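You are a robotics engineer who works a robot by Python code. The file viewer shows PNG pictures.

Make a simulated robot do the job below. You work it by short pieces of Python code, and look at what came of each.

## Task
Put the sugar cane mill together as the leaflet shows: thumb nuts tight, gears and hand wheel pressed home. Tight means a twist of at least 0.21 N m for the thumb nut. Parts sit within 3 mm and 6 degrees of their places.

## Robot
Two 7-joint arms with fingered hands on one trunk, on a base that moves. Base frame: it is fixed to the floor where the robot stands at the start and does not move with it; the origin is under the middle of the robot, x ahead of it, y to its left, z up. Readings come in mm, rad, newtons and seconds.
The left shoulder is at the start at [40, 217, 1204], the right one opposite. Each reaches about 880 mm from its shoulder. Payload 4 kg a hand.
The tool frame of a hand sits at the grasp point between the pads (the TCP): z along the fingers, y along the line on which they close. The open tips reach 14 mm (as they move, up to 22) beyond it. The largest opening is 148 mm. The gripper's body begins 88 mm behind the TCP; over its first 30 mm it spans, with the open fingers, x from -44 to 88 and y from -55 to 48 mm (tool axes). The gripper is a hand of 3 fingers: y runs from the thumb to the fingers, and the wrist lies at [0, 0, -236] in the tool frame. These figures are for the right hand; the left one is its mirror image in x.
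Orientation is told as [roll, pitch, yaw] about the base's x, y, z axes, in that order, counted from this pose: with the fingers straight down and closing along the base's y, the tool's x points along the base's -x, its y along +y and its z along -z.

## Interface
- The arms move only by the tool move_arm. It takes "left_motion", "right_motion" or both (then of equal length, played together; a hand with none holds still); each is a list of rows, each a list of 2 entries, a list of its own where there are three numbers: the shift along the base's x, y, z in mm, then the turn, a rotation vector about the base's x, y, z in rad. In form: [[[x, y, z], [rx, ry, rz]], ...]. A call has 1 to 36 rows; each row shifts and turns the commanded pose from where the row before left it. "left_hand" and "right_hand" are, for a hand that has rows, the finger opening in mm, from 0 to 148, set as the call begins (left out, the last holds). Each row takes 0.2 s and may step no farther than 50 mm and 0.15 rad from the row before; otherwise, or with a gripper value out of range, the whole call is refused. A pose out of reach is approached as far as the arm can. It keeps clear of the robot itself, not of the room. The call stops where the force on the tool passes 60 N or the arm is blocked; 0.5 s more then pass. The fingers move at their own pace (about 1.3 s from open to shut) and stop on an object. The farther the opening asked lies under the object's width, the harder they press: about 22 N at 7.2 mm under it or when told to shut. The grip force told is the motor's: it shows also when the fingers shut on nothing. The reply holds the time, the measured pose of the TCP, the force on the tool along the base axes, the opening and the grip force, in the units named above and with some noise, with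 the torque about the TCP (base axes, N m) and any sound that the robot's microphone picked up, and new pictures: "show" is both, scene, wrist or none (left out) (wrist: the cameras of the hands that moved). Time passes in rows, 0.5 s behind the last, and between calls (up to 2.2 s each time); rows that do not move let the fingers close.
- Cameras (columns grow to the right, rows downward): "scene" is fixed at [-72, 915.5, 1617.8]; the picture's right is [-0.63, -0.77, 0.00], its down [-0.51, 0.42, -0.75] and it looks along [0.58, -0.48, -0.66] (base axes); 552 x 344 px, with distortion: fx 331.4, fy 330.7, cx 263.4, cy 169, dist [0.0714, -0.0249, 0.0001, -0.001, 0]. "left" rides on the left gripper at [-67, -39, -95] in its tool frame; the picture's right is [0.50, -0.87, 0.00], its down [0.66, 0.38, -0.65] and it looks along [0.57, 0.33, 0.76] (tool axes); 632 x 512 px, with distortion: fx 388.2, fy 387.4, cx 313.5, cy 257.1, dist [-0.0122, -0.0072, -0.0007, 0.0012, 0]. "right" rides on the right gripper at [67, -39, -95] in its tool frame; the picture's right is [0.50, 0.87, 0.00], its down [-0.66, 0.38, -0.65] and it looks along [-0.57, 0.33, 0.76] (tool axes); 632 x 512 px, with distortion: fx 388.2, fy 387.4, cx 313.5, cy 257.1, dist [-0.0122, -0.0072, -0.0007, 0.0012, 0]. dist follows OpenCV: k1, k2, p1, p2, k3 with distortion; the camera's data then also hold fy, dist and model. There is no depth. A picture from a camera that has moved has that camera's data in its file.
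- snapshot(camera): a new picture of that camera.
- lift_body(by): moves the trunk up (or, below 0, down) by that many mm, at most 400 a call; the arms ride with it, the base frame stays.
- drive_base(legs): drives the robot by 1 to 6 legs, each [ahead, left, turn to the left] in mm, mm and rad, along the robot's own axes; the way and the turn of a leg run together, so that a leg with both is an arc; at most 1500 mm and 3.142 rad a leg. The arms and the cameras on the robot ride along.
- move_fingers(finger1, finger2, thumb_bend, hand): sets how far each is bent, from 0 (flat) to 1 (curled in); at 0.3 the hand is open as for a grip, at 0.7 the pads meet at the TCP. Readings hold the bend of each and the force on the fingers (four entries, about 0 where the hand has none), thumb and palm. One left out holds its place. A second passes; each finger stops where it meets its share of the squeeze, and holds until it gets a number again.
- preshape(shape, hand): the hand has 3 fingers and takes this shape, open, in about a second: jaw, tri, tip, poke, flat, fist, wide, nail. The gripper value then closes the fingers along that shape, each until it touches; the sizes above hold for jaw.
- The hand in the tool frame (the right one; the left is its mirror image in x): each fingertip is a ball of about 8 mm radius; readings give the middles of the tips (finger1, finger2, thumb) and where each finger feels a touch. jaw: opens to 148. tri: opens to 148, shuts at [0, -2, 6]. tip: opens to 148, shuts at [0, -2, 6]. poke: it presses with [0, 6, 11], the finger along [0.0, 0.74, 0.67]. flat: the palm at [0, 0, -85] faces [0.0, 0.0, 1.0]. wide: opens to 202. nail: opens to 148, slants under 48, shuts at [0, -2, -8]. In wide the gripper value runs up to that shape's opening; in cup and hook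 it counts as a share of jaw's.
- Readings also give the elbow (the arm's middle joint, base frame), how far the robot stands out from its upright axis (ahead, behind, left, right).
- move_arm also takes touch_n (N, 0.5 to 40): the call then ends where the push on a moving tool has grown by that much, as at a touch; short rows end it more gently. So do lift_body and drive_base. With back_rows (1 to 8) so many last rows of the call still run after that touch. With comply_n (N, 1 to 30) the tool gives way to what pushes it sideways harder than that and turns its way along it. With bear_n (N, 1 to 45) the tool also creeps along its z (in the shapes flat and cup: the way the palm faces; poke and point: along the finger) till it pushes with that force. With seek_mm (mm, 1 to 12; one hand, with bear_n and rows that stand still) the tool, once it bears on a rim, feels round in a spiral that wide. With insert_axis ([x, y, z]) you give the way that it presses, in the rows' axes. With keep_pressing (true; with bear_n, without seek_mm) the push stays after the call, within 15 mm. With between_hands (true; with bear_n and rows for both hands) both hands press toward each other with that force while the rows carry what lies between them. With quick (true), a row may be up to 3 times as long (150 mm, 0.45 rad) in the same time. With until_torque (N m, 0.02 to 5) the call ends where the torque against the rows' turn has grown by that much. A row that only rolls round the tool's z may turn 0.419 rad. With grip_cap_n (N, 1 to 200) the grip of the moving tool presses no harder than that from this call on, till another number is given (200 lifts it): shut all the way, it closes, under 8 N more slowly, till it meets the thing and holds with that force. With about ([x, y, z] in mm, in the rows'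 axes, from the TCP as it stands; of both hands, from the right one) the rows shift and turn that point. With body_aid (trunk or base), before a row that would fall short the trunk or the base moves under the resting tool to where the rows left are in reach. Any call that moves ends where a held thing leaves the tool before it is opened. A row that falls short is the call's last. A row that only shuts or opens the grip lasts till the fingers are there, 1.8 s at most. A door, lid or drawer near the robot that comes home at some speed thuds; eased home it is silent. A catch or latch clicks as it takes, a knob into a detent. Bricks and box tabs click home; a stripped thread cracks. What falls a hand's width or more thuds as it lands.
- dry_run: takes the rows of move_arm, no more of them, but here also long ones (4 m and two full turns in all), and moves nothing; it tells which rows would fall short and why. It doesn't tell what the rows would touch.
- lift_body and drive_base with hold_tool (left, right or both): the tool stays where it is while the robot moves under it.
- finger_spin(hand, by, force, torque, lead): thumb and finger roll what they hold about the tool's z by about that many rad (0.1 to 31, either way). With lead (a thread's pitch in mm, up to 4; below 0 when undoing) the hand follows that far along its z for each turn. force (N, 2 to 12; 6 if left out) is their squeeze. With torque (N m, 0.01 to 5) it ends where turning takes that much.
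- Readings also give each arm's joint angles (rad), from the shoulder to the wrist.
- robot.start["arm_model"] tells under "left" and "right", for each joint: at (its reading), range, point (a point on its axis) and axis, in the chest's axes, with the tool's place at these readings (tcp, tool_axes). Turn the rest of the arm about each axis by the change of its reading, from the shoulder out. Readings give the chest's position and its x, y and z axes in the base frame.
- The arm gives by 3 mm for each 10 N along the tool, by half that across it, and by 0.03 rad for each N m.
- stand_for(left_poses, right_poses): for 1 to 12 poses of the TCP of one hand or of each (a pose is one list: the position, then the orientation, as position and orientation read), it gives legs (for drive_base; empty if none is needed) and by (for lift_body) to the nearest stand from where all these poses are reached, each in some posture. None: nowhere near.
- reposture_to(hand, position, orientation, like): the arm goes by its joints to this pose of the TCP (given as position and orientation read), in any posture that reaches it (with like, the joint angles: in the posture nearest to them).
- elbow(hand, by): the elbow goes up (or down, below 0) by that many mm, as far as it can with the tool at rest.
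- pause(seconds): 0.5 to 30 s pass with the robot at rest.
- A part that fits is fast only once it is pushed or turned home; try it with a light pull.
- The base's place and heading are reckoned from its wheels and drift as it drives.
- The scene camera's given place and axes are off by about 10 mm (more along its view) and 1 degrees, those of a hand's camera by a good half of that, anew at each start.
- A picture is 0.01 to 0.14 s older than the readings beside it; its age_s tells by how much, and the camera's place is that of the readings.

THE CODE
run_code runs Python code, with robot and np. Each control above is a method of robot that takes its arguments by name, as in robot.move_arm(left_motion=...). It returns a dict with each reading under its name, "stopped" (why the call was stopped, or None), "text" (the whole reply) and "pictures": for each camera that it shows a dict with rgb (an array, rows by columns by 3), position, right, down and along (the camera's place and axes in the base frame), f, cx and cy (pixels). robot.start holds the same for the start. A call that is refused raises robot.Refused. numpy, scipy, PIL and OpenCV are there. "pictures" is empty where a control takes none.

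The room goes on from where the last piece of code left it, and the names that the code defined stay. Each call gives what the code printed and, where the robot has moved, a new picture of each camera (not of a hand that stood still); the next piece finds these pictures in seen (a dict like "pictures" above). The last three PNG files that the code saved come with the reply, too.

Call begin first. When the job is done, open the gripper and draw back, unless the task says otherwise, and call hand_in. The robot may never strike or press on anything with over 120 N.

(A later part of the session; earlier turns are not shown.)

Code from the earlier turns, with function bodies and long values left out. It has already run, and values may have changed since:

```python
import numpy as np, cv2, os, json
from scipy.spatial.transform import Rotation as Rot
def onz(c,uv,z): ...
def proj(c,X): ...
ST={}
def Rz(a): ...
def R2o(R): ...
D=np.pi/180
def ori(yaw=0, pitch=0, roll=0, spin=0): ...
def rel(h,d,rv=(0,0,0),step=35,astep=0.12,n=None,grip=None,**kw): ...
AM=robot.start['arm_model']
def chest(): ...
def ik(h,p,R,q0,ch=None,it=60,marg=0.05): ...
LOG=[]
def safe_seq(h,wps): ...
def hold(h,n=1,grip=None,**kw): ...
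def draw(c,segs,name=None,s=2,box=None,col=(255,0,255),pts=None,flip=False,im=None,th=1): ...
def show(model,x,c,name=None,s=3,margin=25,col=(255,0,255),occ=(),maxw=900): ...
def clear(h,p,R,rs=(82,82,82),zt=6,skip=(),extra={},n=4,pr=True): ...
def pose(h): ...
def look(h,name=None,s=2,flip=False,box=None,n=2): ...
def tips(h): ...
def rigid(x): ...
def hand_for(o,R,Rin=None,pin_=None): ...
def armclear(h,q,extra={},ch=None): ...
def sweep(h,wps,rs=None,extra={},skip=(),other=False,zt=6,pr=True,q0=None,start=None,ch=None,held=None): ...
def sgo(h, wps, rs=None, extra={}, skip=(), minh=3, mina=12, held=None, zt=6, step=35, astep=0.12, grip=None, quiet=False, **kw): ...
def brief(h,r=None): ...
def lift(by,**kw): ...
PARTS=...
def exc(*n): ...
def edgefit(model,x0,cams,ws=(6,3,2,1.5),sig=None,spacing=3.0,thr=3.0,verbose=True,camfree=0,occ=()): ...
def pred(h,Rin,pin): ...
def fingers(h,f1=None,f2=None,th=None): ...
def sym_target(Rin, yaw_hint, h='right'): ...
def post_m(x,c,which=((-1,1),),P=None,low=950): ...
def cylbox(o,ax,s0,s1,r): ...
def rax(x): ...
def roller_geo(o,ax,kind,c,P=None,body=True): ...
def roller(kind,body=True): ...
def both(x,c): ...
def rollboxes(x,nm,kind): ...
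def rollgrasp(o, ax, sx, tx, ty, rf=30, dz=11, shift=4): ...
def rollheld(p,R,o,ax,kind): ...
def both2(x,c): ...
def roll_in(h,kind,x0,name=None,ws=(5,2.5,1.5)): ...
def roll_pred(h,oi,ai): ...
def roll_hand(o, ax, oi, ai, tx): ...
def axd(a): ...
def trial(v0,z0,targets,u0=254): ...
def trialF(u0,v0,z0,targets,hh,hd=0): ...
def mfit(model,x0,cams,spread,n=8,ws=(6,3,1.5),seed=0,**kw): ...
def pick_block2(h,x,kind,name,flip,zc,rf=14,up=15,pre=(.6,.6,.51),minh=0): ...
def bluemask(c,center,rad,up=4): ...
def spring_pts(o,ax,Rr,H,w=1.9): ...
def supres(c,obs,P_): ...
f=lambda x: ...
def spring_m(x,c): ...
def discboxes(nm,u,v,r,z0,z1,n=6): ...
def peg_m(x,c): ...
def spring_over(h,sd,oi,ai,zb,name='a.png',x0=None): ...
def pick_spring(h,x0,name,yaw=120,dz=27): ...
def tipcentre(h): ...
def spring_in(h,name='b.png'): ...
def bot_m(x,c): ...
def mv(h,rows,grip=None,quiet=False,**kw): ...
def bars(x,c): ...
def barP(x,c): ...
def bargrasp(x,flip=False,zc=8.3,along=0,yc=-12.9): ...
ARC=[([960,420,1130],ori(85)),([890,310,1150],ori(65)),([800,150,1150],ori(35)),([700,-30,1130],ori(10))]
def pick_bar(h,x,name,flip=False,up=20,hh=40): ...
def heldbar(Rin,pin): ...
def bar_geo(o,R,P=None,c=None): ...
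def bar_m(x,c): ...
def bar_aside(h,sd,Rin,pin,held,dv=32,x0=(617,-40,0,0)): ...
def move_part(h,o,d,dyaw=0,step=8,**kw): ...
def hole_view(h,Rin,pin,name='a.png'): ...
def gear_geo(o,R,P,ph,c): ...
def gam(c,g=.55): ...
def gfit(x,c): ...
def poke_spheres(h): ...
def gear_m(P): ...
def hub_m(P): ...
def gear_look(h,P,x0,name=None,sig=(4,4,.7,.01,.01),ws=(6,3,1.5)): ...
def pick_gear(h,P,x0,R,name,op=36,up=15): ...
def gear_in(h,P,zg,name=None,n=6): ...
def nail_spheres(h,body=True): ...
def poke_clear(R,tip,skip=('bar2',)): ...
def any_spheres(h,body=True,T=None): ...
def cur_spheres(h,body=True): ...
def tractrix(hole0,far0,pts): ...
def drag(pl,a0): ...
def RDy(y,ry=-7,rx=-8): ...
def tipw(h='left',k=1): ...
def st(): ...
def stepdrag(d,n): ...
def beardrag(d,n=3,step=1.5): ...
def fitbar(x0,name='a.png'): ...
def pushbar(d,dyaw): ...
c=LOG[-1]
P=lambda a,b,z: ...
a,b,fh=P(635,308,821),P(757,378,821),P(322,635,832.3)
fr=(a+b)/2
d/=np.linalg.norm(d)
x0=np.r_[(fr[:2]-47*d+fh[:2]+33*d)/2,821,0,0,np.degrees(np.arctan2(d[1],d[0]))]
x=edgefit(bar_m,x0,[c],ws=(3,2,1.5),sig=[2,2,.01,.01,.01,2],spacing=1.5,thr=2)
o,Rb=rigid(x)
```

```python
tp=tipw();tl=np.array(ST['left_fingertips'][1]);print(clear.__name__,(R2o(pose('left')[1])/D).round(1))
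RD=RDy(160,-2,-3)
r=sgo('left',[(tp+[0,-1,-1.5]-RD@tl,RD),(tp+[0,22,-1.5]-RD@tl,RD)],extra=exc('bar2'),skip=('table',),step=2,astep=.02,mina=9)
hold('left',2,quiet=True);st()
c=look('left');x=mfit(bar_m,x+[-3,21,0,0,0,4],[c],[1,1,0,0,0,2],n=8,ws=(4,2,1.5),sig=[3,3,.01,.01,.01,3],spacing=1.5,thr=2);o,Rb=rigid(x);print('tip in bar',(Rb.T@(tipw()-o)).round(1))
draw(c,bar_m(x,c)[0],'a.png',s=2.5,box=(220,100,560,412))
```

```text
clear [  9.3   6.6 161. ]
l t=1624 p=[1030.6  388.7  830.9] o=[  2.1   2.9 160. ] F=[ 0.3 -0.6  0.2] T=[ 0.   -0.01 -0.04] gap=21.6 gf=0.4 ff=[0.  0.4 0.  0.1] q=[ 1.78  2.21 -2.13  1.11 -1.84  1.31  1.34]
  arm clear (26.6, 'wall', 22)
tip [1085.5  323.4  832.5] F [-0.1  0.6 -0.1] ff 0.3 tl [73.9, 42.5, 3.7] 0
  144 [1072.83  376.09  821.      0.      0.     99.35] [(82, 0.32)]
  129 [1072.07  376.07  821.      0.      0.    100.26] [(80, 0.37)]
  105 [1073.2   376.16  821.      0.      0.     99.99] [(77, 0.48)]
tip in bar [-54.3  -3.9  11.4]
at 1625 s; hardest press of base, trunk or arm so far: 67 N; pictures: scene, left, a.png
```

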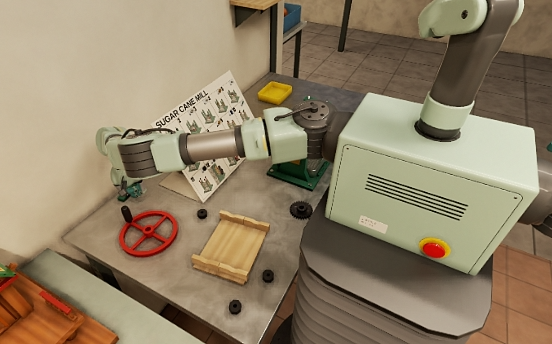

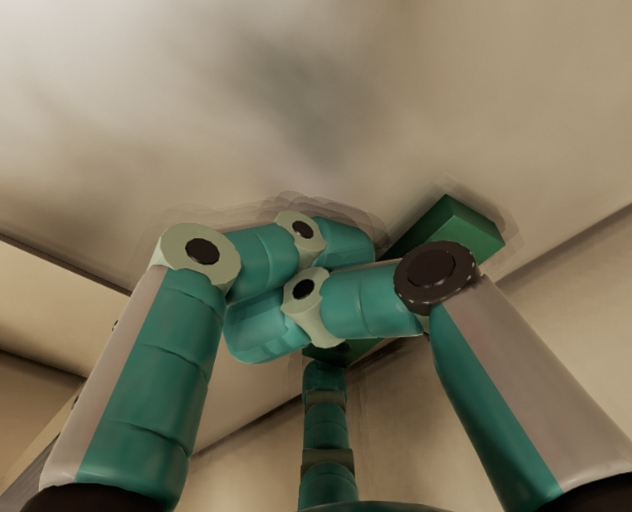

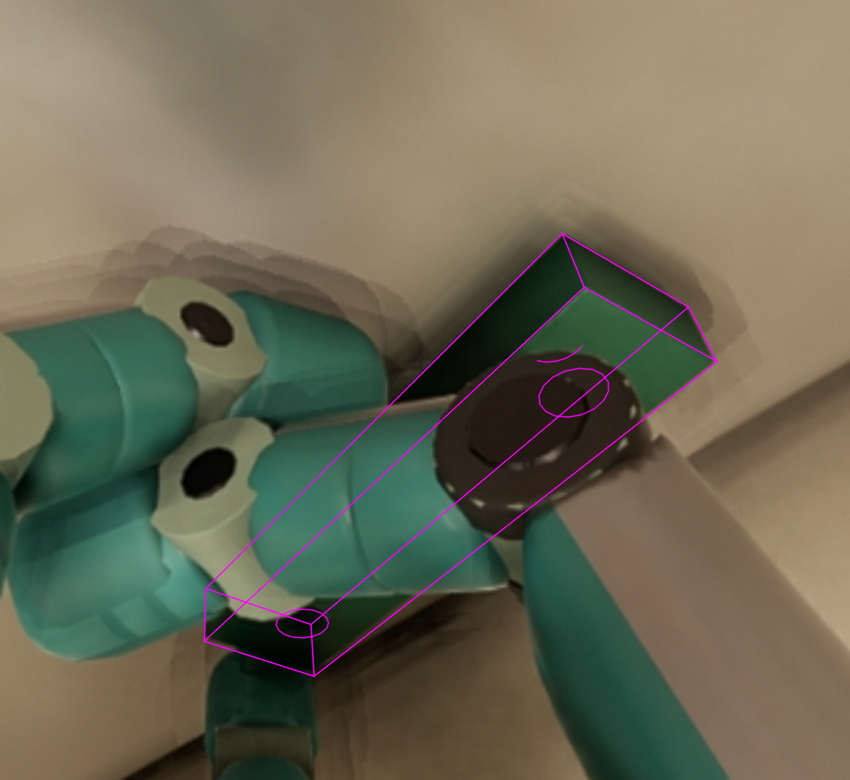

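```python
BAR2=x.copy();PARTS['bar2']=(np.array([x[0],x[1],827.]),np.array([47.,12,6]),Rz(x[5]*D))
rel('left',[0,-3,0],n=1,quiet=True);rel('left',[0,0,25],step=6,quiet=True)
RD=RDy(205,0,0);TP=np.array([1095.5,380,833.5]);tl=np.array(ST['left_fingertips'][1]);pD=TP-RD@tl;print(pD)
sweep('left',[(pD+[-10,0,25],RD),(pD+[0,0,14],RD),(pD,RD),(pD+[-42,0,0],RD)],extra=exc('bar2'),skip=('table',));print(sweep.q.round(2))
r=sgo('left',[(pD+[-10,0,25],RD)],extra=PARTS,step=10,astep=.08,mina=9)
r=sgo('left',[(pD+[0,0,12],RD)],extra=PARTS,step=2,touch_n=4,mina=9,minh=1)
hold('left',2,quiet=True);st();c=look('left');draw(c,bar_m(x,c)[0]+[[[1109,300,821],[1109,450,821]]],'a.png',s=2.5,box=(170,200,510,512))
```

```text
[1010.091  386.405  837.6  ]
  hand (9.0, 'wall', 'f2', 0.56) arm (24.9, 'wall', 22)  
  hand (4.7, 'wall', 'f2', 1.0) arm (25.1, 'leaf', 22)  
  hand (4.7, 'wall', 'f2', 0.0) arm (27.5, 'leaf', 22)  
  hand (4.7, 'wall', 'f2', 0.0) arm (18.4, 'leaf', 22)  
[ 1.71  2.31 -2.08  1.44 -2.    1.37  2.35]
l t=1630 p=[1000.1  386.2  862.5] o=[   0.1    0.6 -155.2] F=[-0.6  0.9 -0.7] T=[ 0.03  0.02 -0.01] gap=22.2 gf=0.0 ff=[0.1 0.  0.  0. ] q=[ 1.68  2.27 -1.99  1.33 -1.98  1.44  2.23]
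  arm clear (27.4, 'leaf', 22)
l t=1633 p=[1010.   386.4  849.6] o=[   0.1   -0.2 -155.1] F=[ 0.5 -0.1  0.1] T=[-0.03 -0.01  0.  ] gap=21.7 gf=0.1 ff=[0. 0. 0. 0.] q=[ 1.72  2.24 -2.04  1.24 -1.95  1.43  2.18]
  arm clear (31.6, 'leaf', 22)
tip [1095.4  379.8  845.4] F [-1.4 -1.2  0. ] ff 0.1 tl [74.7, 41.9, 4.1] 0
at 1633 s; hardest press of base, trunk or arm so far: 67 N; pictures: scene, left, a.png
```

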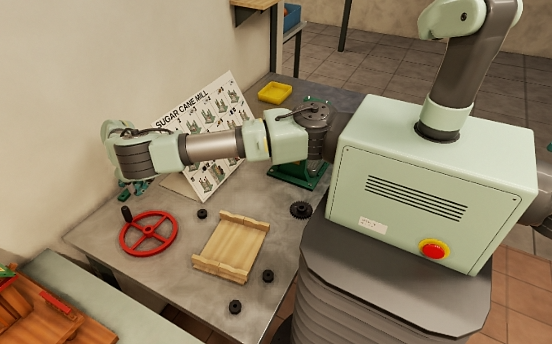

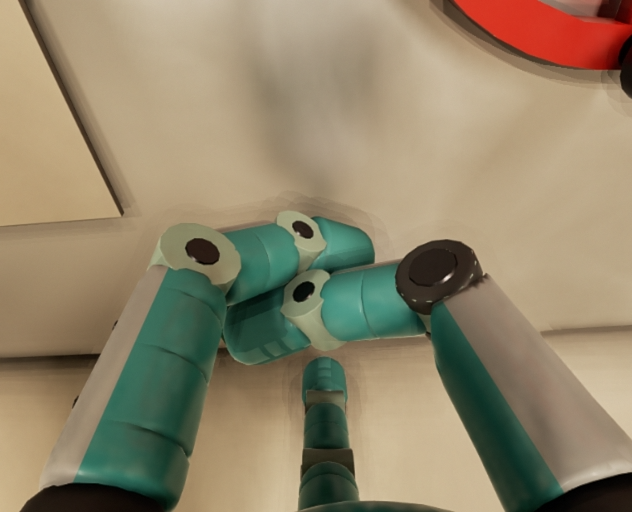

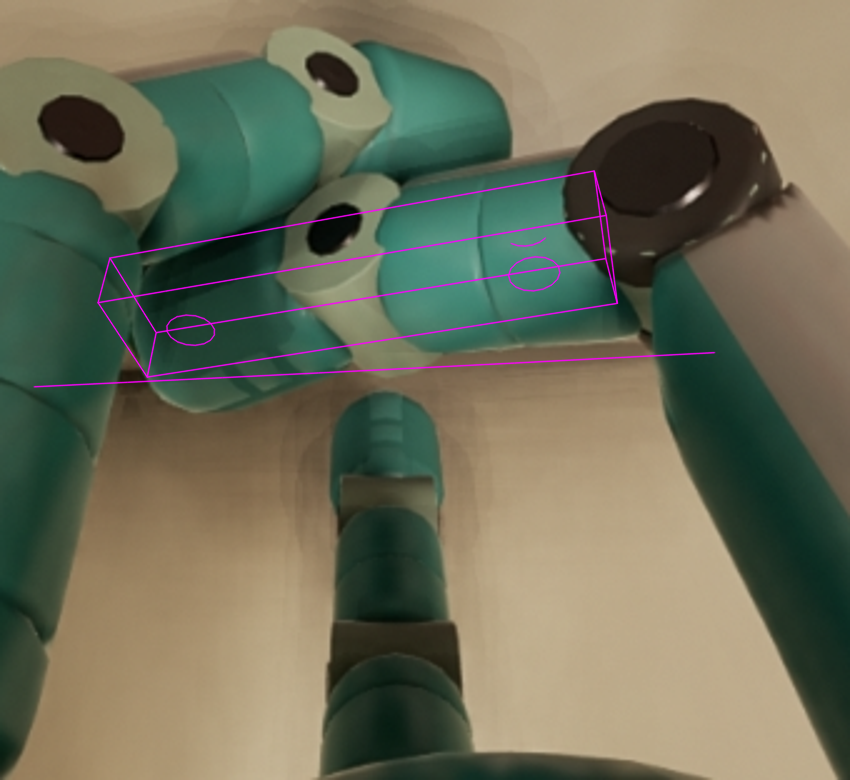

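```python
r=rel('left',[0,0,-13],step=1.5,touch_n=4);hold('left',2,quiet=True);st()
if not r['stopped']:
    r=sgo('left',[(pose('left')[0]+[-43,-2,0],None)],extra=exc('bar2'),skip=('table',),step=2,mina=9,minh=1,touch_n=6);st()
    rel('left',[3,0,0],n=1,quiet=True);rel('left',[0,0,20],step=6,quiet=True)
    sgo('left',[([1005,385,915],ori(190))],extra=exc('bar2'),step=12,mina=9)
    fingers('left',.55,.45,.95);fingers('left',.5,.5,.5);fingers('left',.5,.5,.5)
    c=look('left');x=mfit(bar_m,BAR2+[-40,-2,0,0,0,0],[c],[3,3,0,0,0,6],n=12,ws=(8,4,2,1.5),sig=[6,6,.01,.01,.01,10],spacing=1.5,thr=2)
    show(bar_m,x,c,'a.png',s=3)
```

```text
l t=1636 p=[1009.9  386.5  837.1] o=[   0.1   -0.2 -155.1] F=[0.4 0.4 0.2] T=[ 0.   -0.02 -0.01] gap=22.3 gf=0.1 ff=[0.  0.  0.  0.1] q=[ 1.75  2.24 -2.08  1.22 -1.95  1.41  2.18]
tip [1095.3  379.9  832.9] F [-0.4  0.3  0. ] ff 0.0 tl [74.7, 41.9, 4.1] 0
l t=1641 p=[967.1 384.4 837.2] o=[   0.1   -0.1 -155.1] F=[-0.4 -0.3  0. ] T=[ 0.01 -0.    0.01] gap=21.9 gf=0.5 ff=[0.  0.2 0.  0. ] q=[ 1.7   2.33 -2.06  1.45 -2.    1.38  2.34]
  arm clear (20.3, 'leaf', 22)
tip [1053.5  374.4  833.2] F [-0.4 -0.3  0. ] ff 0.2 tl [74.2, 45.4, 3.9] 0
l t=1645 p=[1005.2  385.1  915. ] o=[  -0.2   -0.4 -169.7] F=[-0.2 -0.9  0.7] T=[-0.01  0.05  0.  ] gap=21.7 gf=0.1 ff=[0.  0.1 0.1 0. ] q=[ 1.53  2.26 -1.87  1.33 -1.89  1.5   1.94]
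  arm clear (41.2, 'wall', 22)
  tips r [14.3 72.  25.4] z [  2.7   7.7 -30.8] bend [0.68, 0.35, 0.96] {}
  tips r [37.  53.8  5.5] z [  6.4   8.7 -11.9] bend [0.54, 0.44, 0.75] {}
  tips r [45.2 45.4 25. ] z [6.4 6.2 2.6] bend [0.5, 0.5, 0.58] {}
  321 [1034.19  373.77  821.      0.      0.    105.87] [(170, 0.28)]
  315 [1034.2   373.73  821.      0.      0.    105.86] [(170, 0.29)]
  315 [1034.2   373.72  821.      0.      0.    105.86] [(170, 0.29)]
at 1650 s; hardest press of base, trunk or arm so far: 67 N; pictures: scene, left, a.png
```

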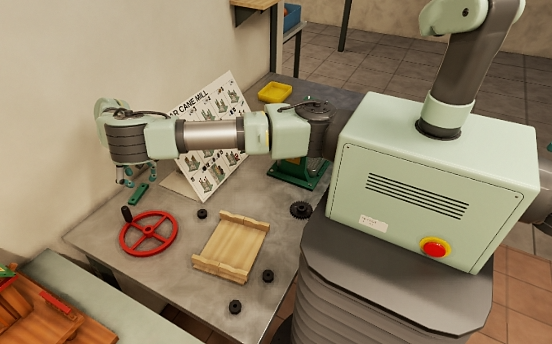

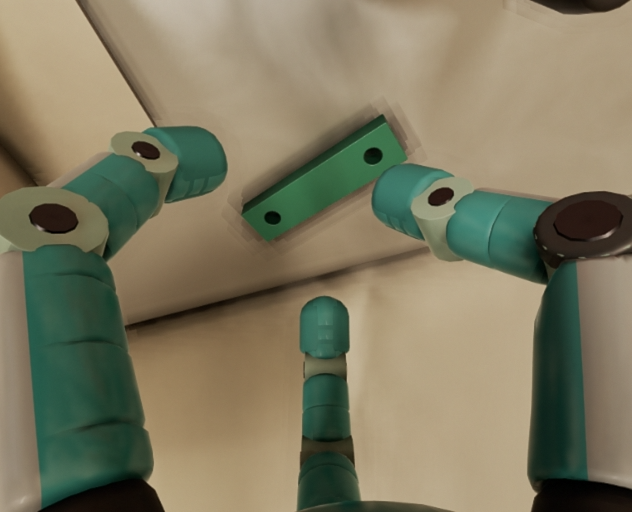

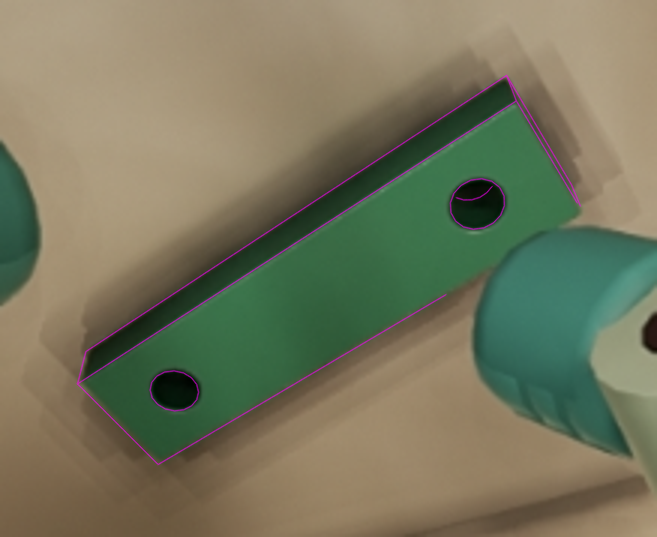

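```python
BAR2=x.copy();PARTS['bar2']=(np.array([x[0],x[1],827.]),np.array([47.,12,6]),Rz(x[5]*D))
hold('left',2,50,grip_cap_n=200,quiet=True);hold('left',3,quiet=True);fingers('left',.6,.6,.52)
pg,Rg=bargrasp(x,False);print(pg,R2o(Rg)/D)
sgo('left',[(pg+[0,0,70],Rg)],extra=PARTS,step=12,mina=10)
RinL,pinL=pick_bar('left',x,'bar2',flip=False)
print(Rot.from_matrix(RinL).as_euler('xyz')/D,pinL)
```

```text
tips r [26.6 26.8 41.8] z [6.  6.8 5.7] bend [0.6, 0.6, 0.51] {}
[1021.783  370.244  835.3  ] [  0.      0.    105.868]
l t=1656 p=[1021.9  370.4  905.1] o=[  0.3   0.1 105.8] F=[-0.2 -0.5 -0.3] T=[-0.04 -0.02  0.05] gap=44.5 gf=0.0 ff=[0. 0. 0. 0.] q=[ 1.47  2.18 -1.91  1.24 -1.77  1.42  0.46]
  arm clear (25.9, 'wall', 22)
  tips r [26.5 26.8 41.8] z [6.9 6.8 5.7] bend [0.6, 0.6, 0.51] {}
  340 [1035.41  372.96  819.86    0.      0.    105.7 ] [(177, 0.27)]
  340 [1035.41  372.96  819.87    0.      0.    105.71] [(177, 0.27)]
  181 [1036.41  374.82  821.46    0.      0.    103.81] [(130, 0.47)]
l t=1662 p=[1023.1  369.6  835.4] o=[  0.1  -0.3 105.4] F=[-0.1 -0.9  2.9] T=[-0.05  0.02 -0.04] gap=45.1 gf=0.9 ff=[0.  2.5 0.  0. ] q=[ 1.66  2.12 -2.16  1.13 -1.73  1.28  0.46]
  STOPPED: stopped in row 6 (left hand): the force on the tool changed by as much as was asked; the commanded pose now li
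l t=1668 p=[1022.9  369.5  855.1] o=[  0.1  -0.3 105.3] F=[ 0.7  1.2 -1.3] T=[-0.    0.01  0.  ] gap=25.4 gf=22.1 ff=[ 0.   0.  21.2  0. ] q=[ 1.58  2.13 -2.09  1.18 -1.73  1.3   0.47]
  tips r [ 5.1  8.2 29.4] z [4.2 3.6 4.4] bend [0.72, 0.71, 0.58] {'left_touch': [None, None, [0.2, -25.0, 5.2]]}
  308 [1035.28  371.28  840.64    2.97   -0.56  106.57] [(154, 0.25)]
  265 [1034.95  373.09  841.24    1.91    1.11  106.96] [(122, 0.21)]
  263 [1035.45  371.49  840.92    2.9    -0.78  106.31] [(142, 0.29)]
[-177.151    0.144  178.725] [  1.765 -12.4    14.289]
at 1668 s; hardest press of base, trunk or arm so far: 67 N; pictures: scene, left, a.png
```

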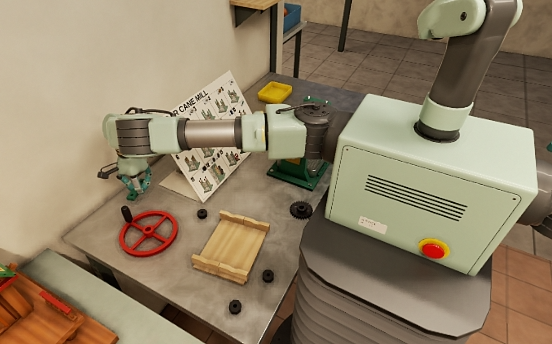

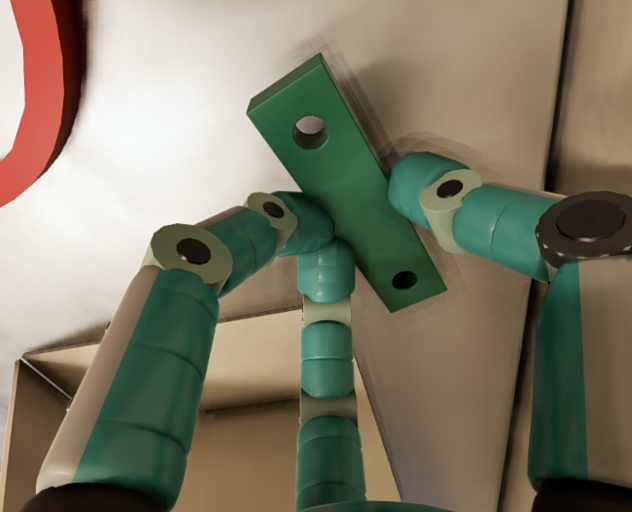

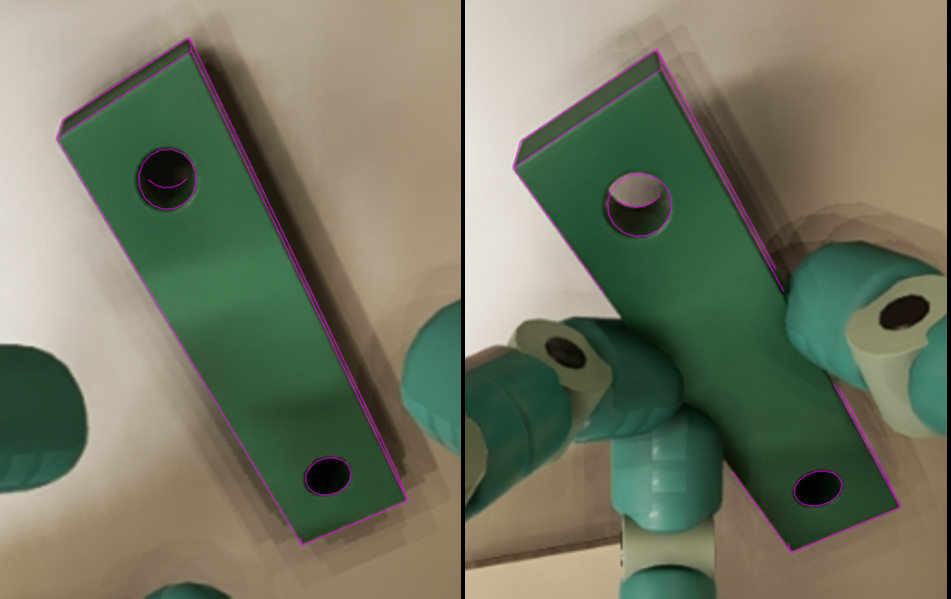

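```python
heldL=heldbar(RinL,pinL)
sgo('left',[([1020,385,930],ori(104))],extra=PARTS,held=heldL,step=10,quiet=True)
sgo('left',[([1000,410,1050],ori(100)),(ARC[0][0],ARC[0][1])],extra=PARTS,held=heldL,step=15)
hold('left',2,quiet=True);tips('left');c=look('left')
x=mfit(bar_m,pred('left',RinL,pinL),[c],[1,1,1,2,1,1],n=6,ws=(4,2,1.5),sig=(3,3,3,5,5,5),spacing=1.5,thr=2);print(pred('left',RinL,pinL).round(2))
show(bar_m,x,c,'a.png',s=3)
print(chest()[0],ST['trunk travel left (down, up)'])
```

```text
l t=1675 p=[ 960.1  419.9 1129.7] o=[ 0.3 -0.1 84.9] F=[-0.1 -0.3 -1. ] T=[-0.02  0.02  0.01] gap=25.4 gf=22.1 ff=[ 0.   0.  20.8  0. ] q=[ 1.    2.52 -1.4   1.48 -1.63  1.74 -0.09]
  arm clear (72.1, 'house', 8)
  tips r [ 5.1  8.2 29.4] z [4.2 3.6 4.4] bend [0.72, 0.71, 0.58] {'left_touch': [None, None, [0.5, -24.5, 4.9]]}
  304 [ 972.2   416.91 1115.06    2.73   -0.16   86.46] [(152, 0.25)]
  304 [ 972.21  416.92 1115.08    2.75   -0.17   86.46] [(152, 0.25)]
  283 [ 972.17  416.93 1115.1     3.09   -0.17   86.39] [(153, 0.29)]
[ 972.18  416.99 1115.2     3.19   -0.21   86.18]
[ 257.101  346.261 1229.2  ] [-400.0, 106.0]
at 1675 s; hardest press of base, trunk or arm so far: 67 N; pictures: scene, left, a.png
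```

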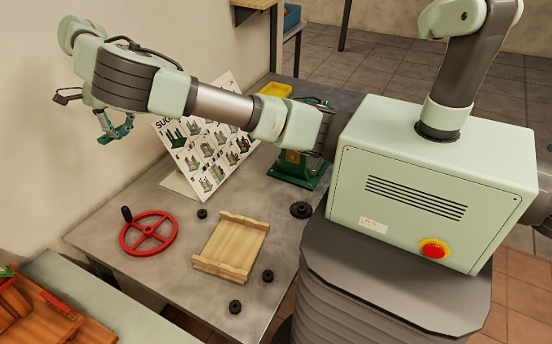

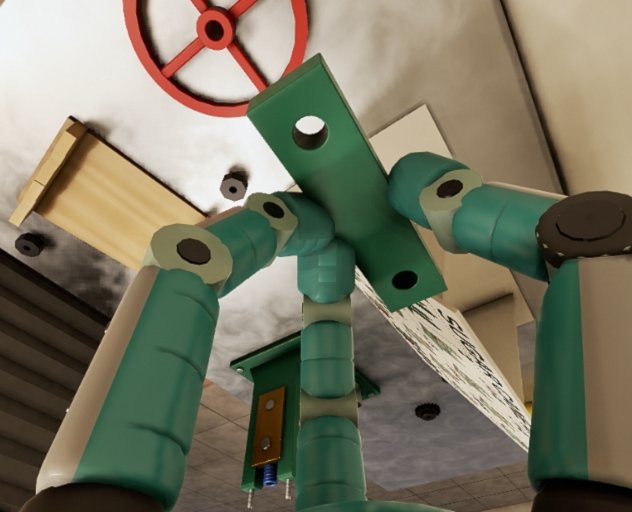

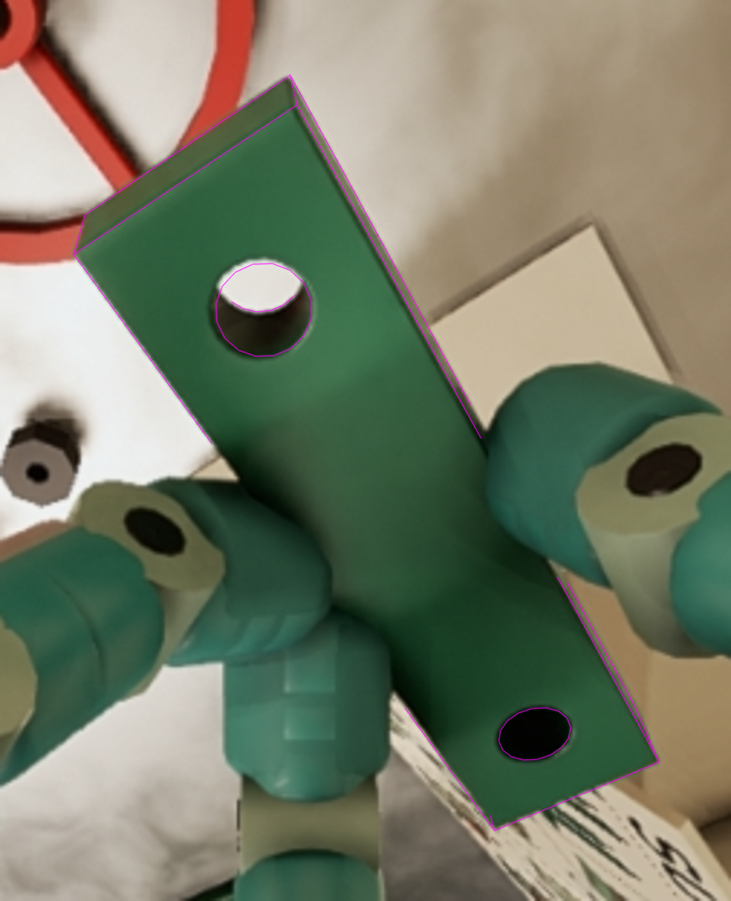

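```python
p,R=pose('left');o,Rb=rigid(x);RinL,pinL=R.T@Rb,R.T@(o-p);heldL=heldbar(RinL,pinL)
sgo('left',[ARC[1]],extra=PARTS,held=heldL,step=20,quiet=True)
lift(95,hold_tool='left')
sgo('left',[ARC[2]],extra=PARTS,held=heldL,step=20)
Rb=sym_target(RinL,180);pf,Rf=hand_for(np.array([617.4,45+32,1067.]),Rb,RinL,pinL);print(pf,R2o(Rf)/D)
pe,Re=hand_for(np.array([617.4,45,1035.]),Rb,RinL,pinL)
wps=[([700,70,1125],ori(168)),(pf+[0,0,20],Rf),(pf,Rf),(pe+[0,0,32],Re),(pe,Re)]
sweep('left',wps,held=heldL);print(safe_seq('left',wps),sweep.q.round(2))
```

```text
chest [ 258.  345. 1322.] [-495.0, 11.0] None
l t=1682 p=[ 799.8  150.8 1150.8] o=[ 0.1 -0.1 35.1] F=[ 0.4 -0.1 -1.3] T=[0.04 0.02 0.03] gap=25.4 gf=22.1 ff=[ 0.   0.  20.4  0. ] q=[ 0.89  2.12 -1.02  2.15 -1.79  1.61  0.23]
[ 615.199   64.036 1080.898] [ -2.389   0.025 178.442]
  hand (61.1, 'stud11', 'held', 1.0) arm (193.3, 'house', 8)  
  hand (33.9, 'stud-11', 'held', 1.0) arm (142.3, 'leaf', 8)  ikerr 49
  hand (18.5, 'stud-11', 'f1', 1.0) arm (134.9, 'leaf', 8)  ikerr 51
  hand (7.6, 'stud-11', 'held', 0.67) arm (134.9, 'leaf', 8)  ikerr 66
  hand (-1.5, 'stud-11', 'held', 0.67) arm (140.3, 'leaf', 8)  ikerr 70
left hand would fall short: row 2, 3, 4, 5 (row 2: joint 7 at its end (1 is at the shoulder); short by 67.0 mm and 0.14 rad; another posture of the arm reaches the last pose; with body_aid the robot looks for a place from which the rows are in reach) [ 2.65  1.82 -2.57  2.35 -2.33  2.08  3.  ]
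at 1682 s; hardest press of base, trunk or arm so far: 67 N; pictures: scene, right, left
```

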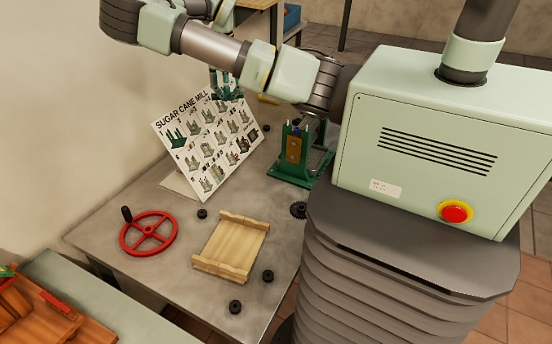

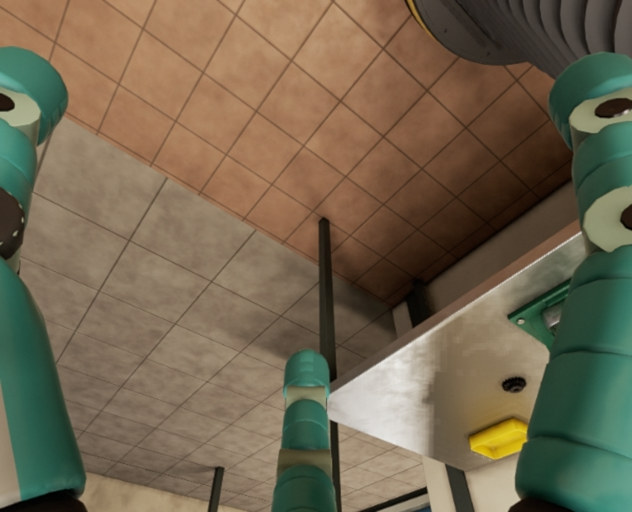

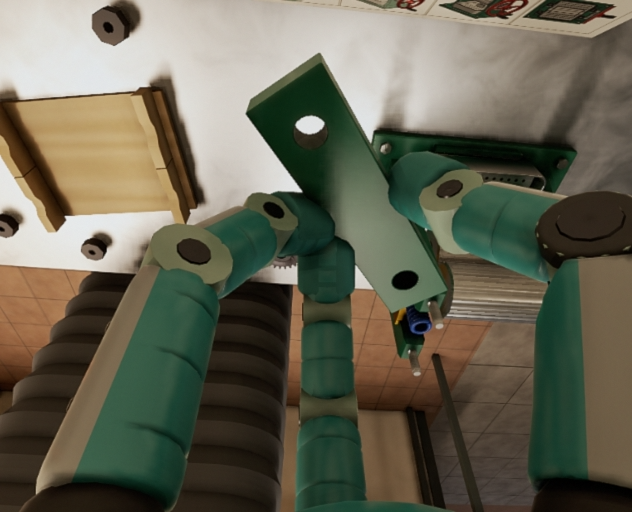

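```python
Rb=sym_target(RinL,0);pf,Rf=hand_for(np.array([617.4,45+32,1067.]),Rb,RinL,pinL);print(pf,R2o(Rf)/D)
pe,Re=hand_for(np.array([617.4,45,1035.]),Rb,RinL,pinL)
wps=[([700,90,1125],ori(12)),(pf+[0,0,20],Rf),(pf,Rf),(pe+[0,0,32],Re),(pe,Re)]
sweep('left',wps,held=heldL);print(safe_seq('left',wps),sweep.q.round(2))
print(np.array(AM['left']['range']).round(2).T)
```

```text
[ 619.601   89.964 1080.898] [-2.389  0.025 -1.558]
  hand (52.2, 'stud11', 'held', 1.0) arm (193.3, 'house', 8)  
  hand (33.9, 'stud-11', 'held', 1.0) arm (197.2, 'leaf', 8)  ikerr 7
  hand (19.9, 'stud-11', 'held', 1.0) arm (195.0, 'leaf', 8)  ikerr 7
  hand (7.6, 'stud-11', 'held', 0.67) arm (172.3, 'leaf', 8)  
  hand (-1.5, 'stud-11', 'held', 0.67) arm (164.8, 'stud11', 22)  
left hand would fall short: row 2, 3 (row 2: joint 4 at its end (1 is at the shoulder); short by 20.0 mm and 0.052 rad; another posture of the arm reaches the last pose; with body_aid the robot looks for a place from which the rows are in reach) [ 0.6   1.44 -0.7   2.45 -2.36  1.91  0.31]
[[-1.15 -0.4  -2.57  0.03 -2.86 -2.86 -3.  ]
 [ 2.97  2.57  2.57  2.51  2.86  2.86  3.  ]]
at 1682 s; hardest press of base, trunk or arm so far: 67 N; pictures: scene
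```

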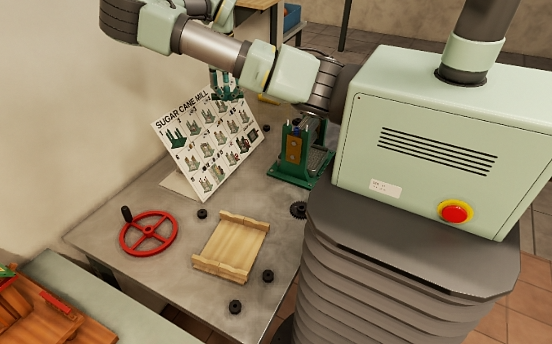

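```python
c0,C0=chest()
for dz in(-100,-150,-200):
    ch=(c0+[0,0,dz],C0);q=ik('left',*pose('left'),ST['left_joint angles'],ch)[0];print(dz,q.round(2))
    sweep('left',wps,held=heldL,extra=PARTS,q0=q,ch=ch);print(sweep.q.round(2),ik('left',pf,Rf,sweep.q,ch)[0].round(2))
print(pose('right')[0])
```

```text
-100 [ 0.77  2.19 -0.69  2.02 -1.7   1.88  0.04]
  hand (52.2, 'stud11', 'held', 1.0) arm (186.0, 'house', 8)  
  hand (33.9, 'stud-11', 'held', 1.0) arm (214.5, 'wall', 8)  
  hand (19.9, 'stud-11', 'held', 1.0) arm (200.7, 'stud11', 22)  
  hand (7.6, 'stud-11', 'held', 0.67) arm (196.4, 'stud11', 22)  
  hand (-1.5, 'stud-11', 'held', 0.67) arm (164.7, 'stud11', 22)  
[-0.18  1.88  0.22  2.43 -1.85  1.6   0.41] [ 0.11  1.83  0.13  2.46 -1.81  1.8   0.3 ]
-150 [ 0.69  2.24 -0.54  1.92 -1.66  1.99 -0.07]
  hand (52.2, 'stud11', 'held', 1.0) arm (188.9, 'house', 8)  
  hand (33.9, 'stud-11', 'held', 1.0) arm (220.2, 'stud11', 22)  
  hand (19.9, 'stud-11', 'held', 1.0) arm (200.7, 'stud11', 22)  
  hand (7.6, 'stud-11', 'held', 0.67) arm (196.4, 'stud11', 22)  
  hand (-1.5, 'stud-11', 'held', 0.67) arm (164.7, 'stud11', 22)  
[-0.03  1.99  0.19  2.38 -1.68  1.61  0.32] [ 0.2   1.98  0.13  2.42 -1.62  1.75  0.25]
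-200 [ 0.6   2.31 -0.43  1.81 -1.63  2.09 -0.2 ]
  hand (52.2, 'stud11', 'held', 1.0) arm (194.8, 'house', 8)  
  hand (33.9, 'stud-11', 'held', 1.0) arm (220.2, 'stud11', 22)  
  hand (19.9, 'stud-11', 'held', 1.0) arm (200.7, 'stud11', 22)  
  hand (7.6, 'stud-11', 'held', 0.67) arm (196.2, 'stud11', 22)  
  hand (-1.5, 'stud-11', 'held', 0.67) arm (164.7, 'stud11', 22)  
[ 0.06  2.08  0.21  2.3  -1.54  1.66  0.2 ] [ 0.24  2.1   0.17  2.32 -1.49  1.79  0.13]
[ -65.453    0.582 1209.3  ]
at 1682 s; hardest press of base, trunk or arm so far: 67 N; pictures: none, as the robot has not moved
```

```python
lift(-170,hold_tool='left');brief('left');print(armclear('left',ST['left_joint angles'],PARTS))
sgo('left',[wps[0]],extra=PARTS,held=heldL,step=15)
hold('left',2,quiet=True);c=look('left')
x=mfit(bar_m,pred('left',RinL,pinL),[c],[1,1,1,2,1,1],n=6,ws=(4,2,1.5),sig=(3,3,3,5,5,5),spacing=1.5,thr=2);print(pred('left',RinL,pinL).round(2))
p,R=pose('left');o,Rb=rigid(x);RinL,pinL=R.T@Rb,R.T@(o-p);heldL=heldbar(RinL,pinL)
d,dy,xb,xp=bar_aside('left','L',RinL,pinL,heldL)
```

```text
chest [ 256.  346. 1152.] [-325.0, 181.0] None
l t=1685 p=[ 800.2  151.2 1152.8] o=[ 0.2 -0.1 34.9] F=[-0.8 -0.2 -1.8] T=[0.01 0.06 0.02] gap=25.4 gf=22.1 ff=[ 0.1  0.  20.4  0. ] q=[ 0.66  2.29 -0.5   1.89 -1.63  2.02 -0.13]
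(186.1, 'house', 8)
l t=1688 p=[ 699.4   90.3 1123.9] o=[ 0.1  0.  11.7] F=[ 0.   0.  -1.2] T=[ 0.01  0.   -0.02] gap=25.4 gf=21.7 ff=[ 0.1  0.  20.3  0.1] q=[ 0.43  2.14 -0.14  2.12 -1.57  1.91 -0.02]
  308 [ 699.86   77.48 1108.06    0.48    0.94   13.75] [(151, 0.24)]
  308 [ 699.86   77.47 1108.06    0.5     0.94   13.76] [(151, 0.24)]
  298 [ 699.87   77.5  1108.1     0.64    0.9    13.71] [(152, 0.26)]
[ 700.06   77.52 1108.87    2.39    0.02   13.3 ]
fit [ 617.4    77.33 1067.77    0.38    0.1     0.19] n/med px [(189, 0.21)]
  415 [616.25 -39.67  -1.83   0.22] [(253, 0.36)]
  406 [616.28 -39.66  -1.73   0.23] [(256, 0.38)]
  355 [616.19 -39.6   -1.57   0.16] [(252, 0.46)]
offset [ -1.48 -32.  ] dyaw 0.03 roll/pitch [0.4 0.1] over stud 9.6
at 1693 s; hardest press of base, trunk or arm so far: 67 N; pictures: scene, right, left, a.png
```

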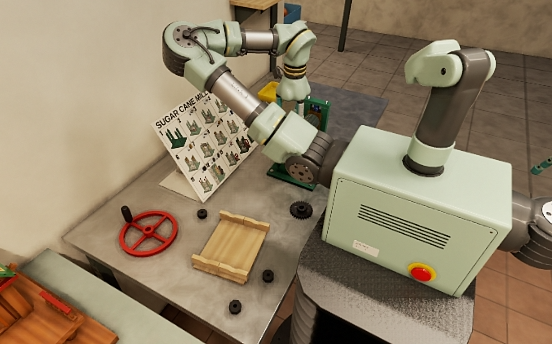

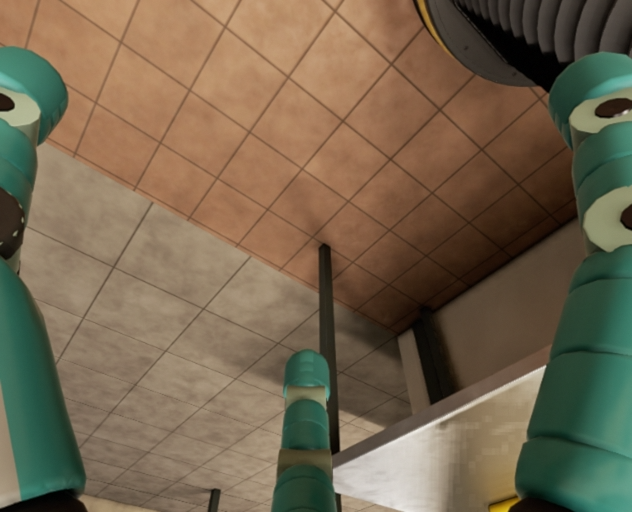

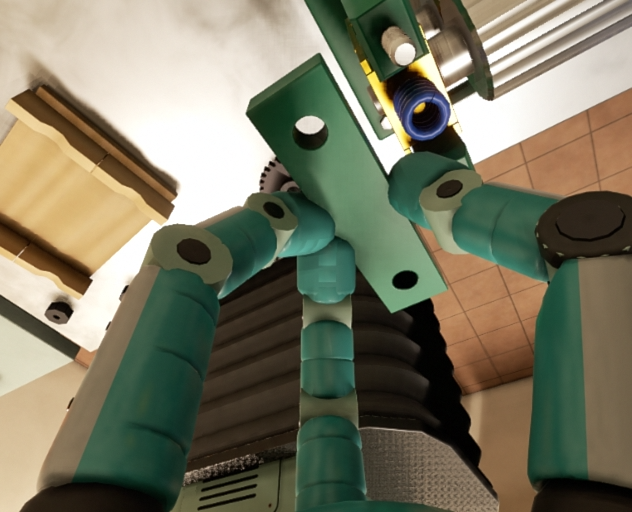

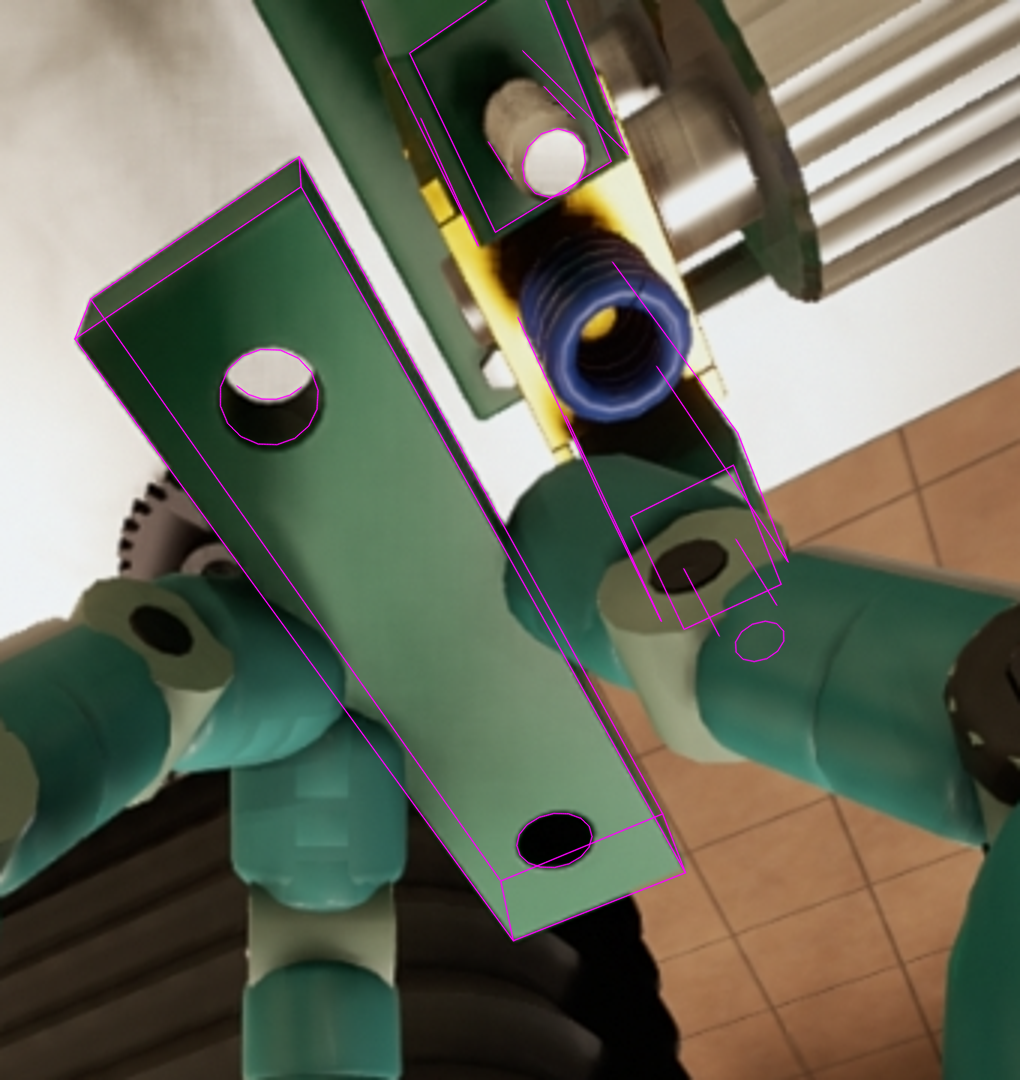

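```python
p,R=pose('left');o,Rb=rigid(xb);RinL,pinL=R.T@Rb,R.T@(o-p)
move_part('left',o,np.r_[d,0],dy,step=5);rel('left',[0,0,-6.5],step=2,touch_n=3,quiet=True);hold('left',3)
c=hole_view('left',RinL,pinL)
x=pred('left',RinL,pinL);m=lambda x,c:post_m(x,c,((-1,1),(1,1)))
P_=proj(c,np.array([x[:3]+[33,0,6]]))[0].astype(int)
draw(c,bar_m(x,c)[0]+m(xp,c)[0],'b.png',s=12,box=(P_[0]-35,P_[1]-35,P_[0]+35,P_[1]+35))
```

```text
l t=1696 p=[ 618.5   57.7 1076.5] o=[-0.4 -1.  -1.8] F=[ 0.1 -0.4 -1.2] T=[ 0.   -0.02  0.  ] gap=25.3 gf=21.8 ff=[ 0.   0.  20.3  0. ] q=[ 0.03  2.12  0.22  2.32 -1.52  1.65  0.22]
[ 616.24   45.15 1061.35    0.38    0.1     0.19]
at 1697 s; hardest press of base, trunk or arm so far: 67 N; pictures: scene, left, a.png, b.png
```

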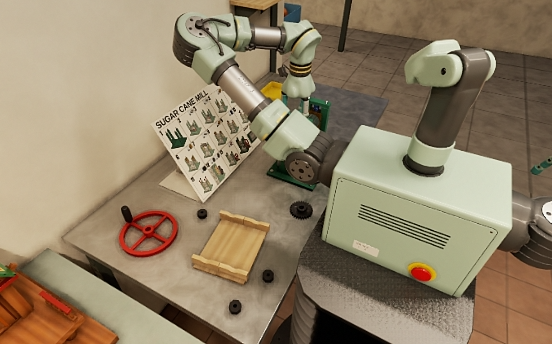

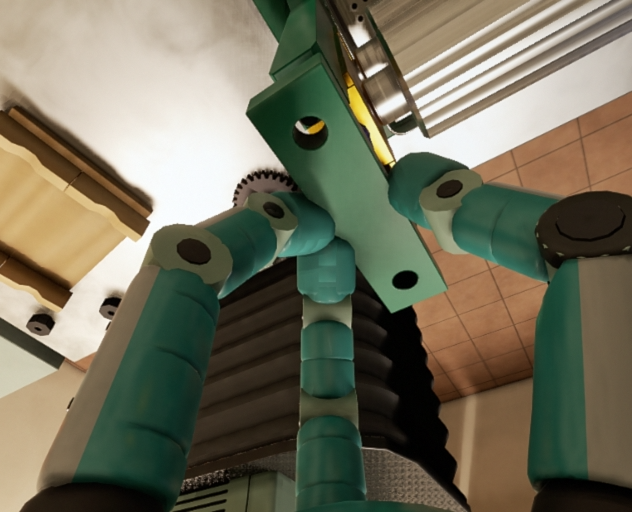

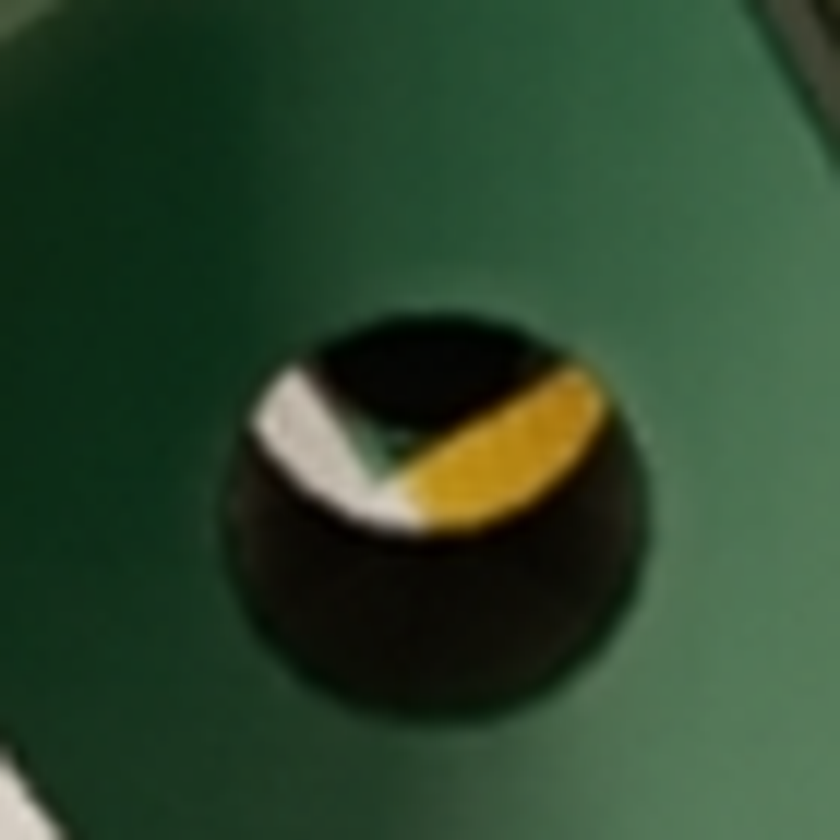

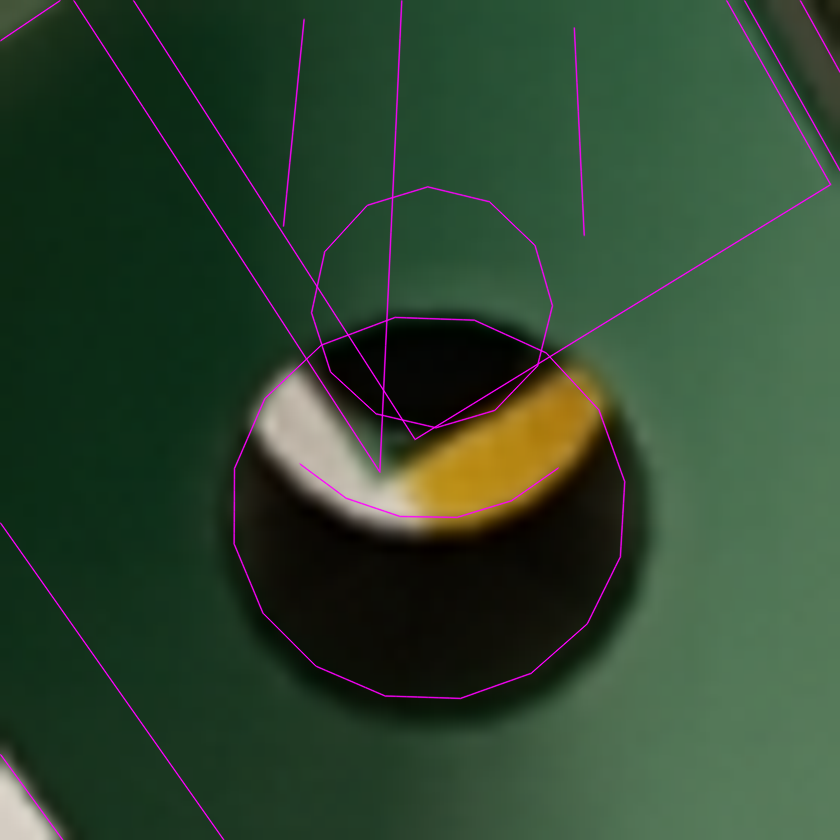

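```python
r=rel('left',[0,0,-12],step=1,touch_n=4);print(pred('left',RinL,pinL).round(2))
if not r['stopped']:
    r=rel('left',[0,0,-18],step=1,touch_n=5);print(pred('left',RinL,pinL).round(2))
hold('left',3);c=hole_view('left',RinL,pinL)
```

```text
l t=1699 p=[ 618.6   57.7 1064.6] o=[-0.4 -1.  -1.8] F=[-0.3  0.4 -3. ] T=[ 0.01 -0.03 -0.01] gap=25.3 gf=22.2 ff=[ 0.1  0.  20.5  0. ] q=[ 0.02  2.1   0.2   2.33 -1.54  1.63  0.24]
[ 616.33   45.22 1049.43    0.38    0.1     0.19]
l t=1704 p=[ 618.5   57.7 1049.2] o=[-0.5 -1.  -1.8] F=[-0.5 -0.1 -0.4] T=[0.01 0.   0.03] gap=25.3 gf=22.0 ff=[ 0.   0.1 20.9  0.1] q=[-0.    2.08  0.18  2.36 -1.58  1.59  0.28]
  STOPPED: stopped in row 18 (left hand): the force on the tool changed by as much as was asked; the commanded pose now l
[ 616.28   45.27 1034.07    0.27    0.11    0.18]
l t=1704 p=[ 618.7   58.  1048.7] o=[-0.5 -1.  -1.8] F=[ 1.2 -0.1 -0.3] T=[-0.02  0.01 -0.02] gap=25.3 gf=22.2 ff=[ 0.   0.  20.8  0. ] q=[-0.01  2.08  0.19  2.36 -1.58  1.59  0.29]
[ 616.4    45.49 1033.97    0.27    0.11    0.18]
at 1704 s; hardest press of base, trunk or arm so far: 67 N; pictures: scene, left, a.png
```

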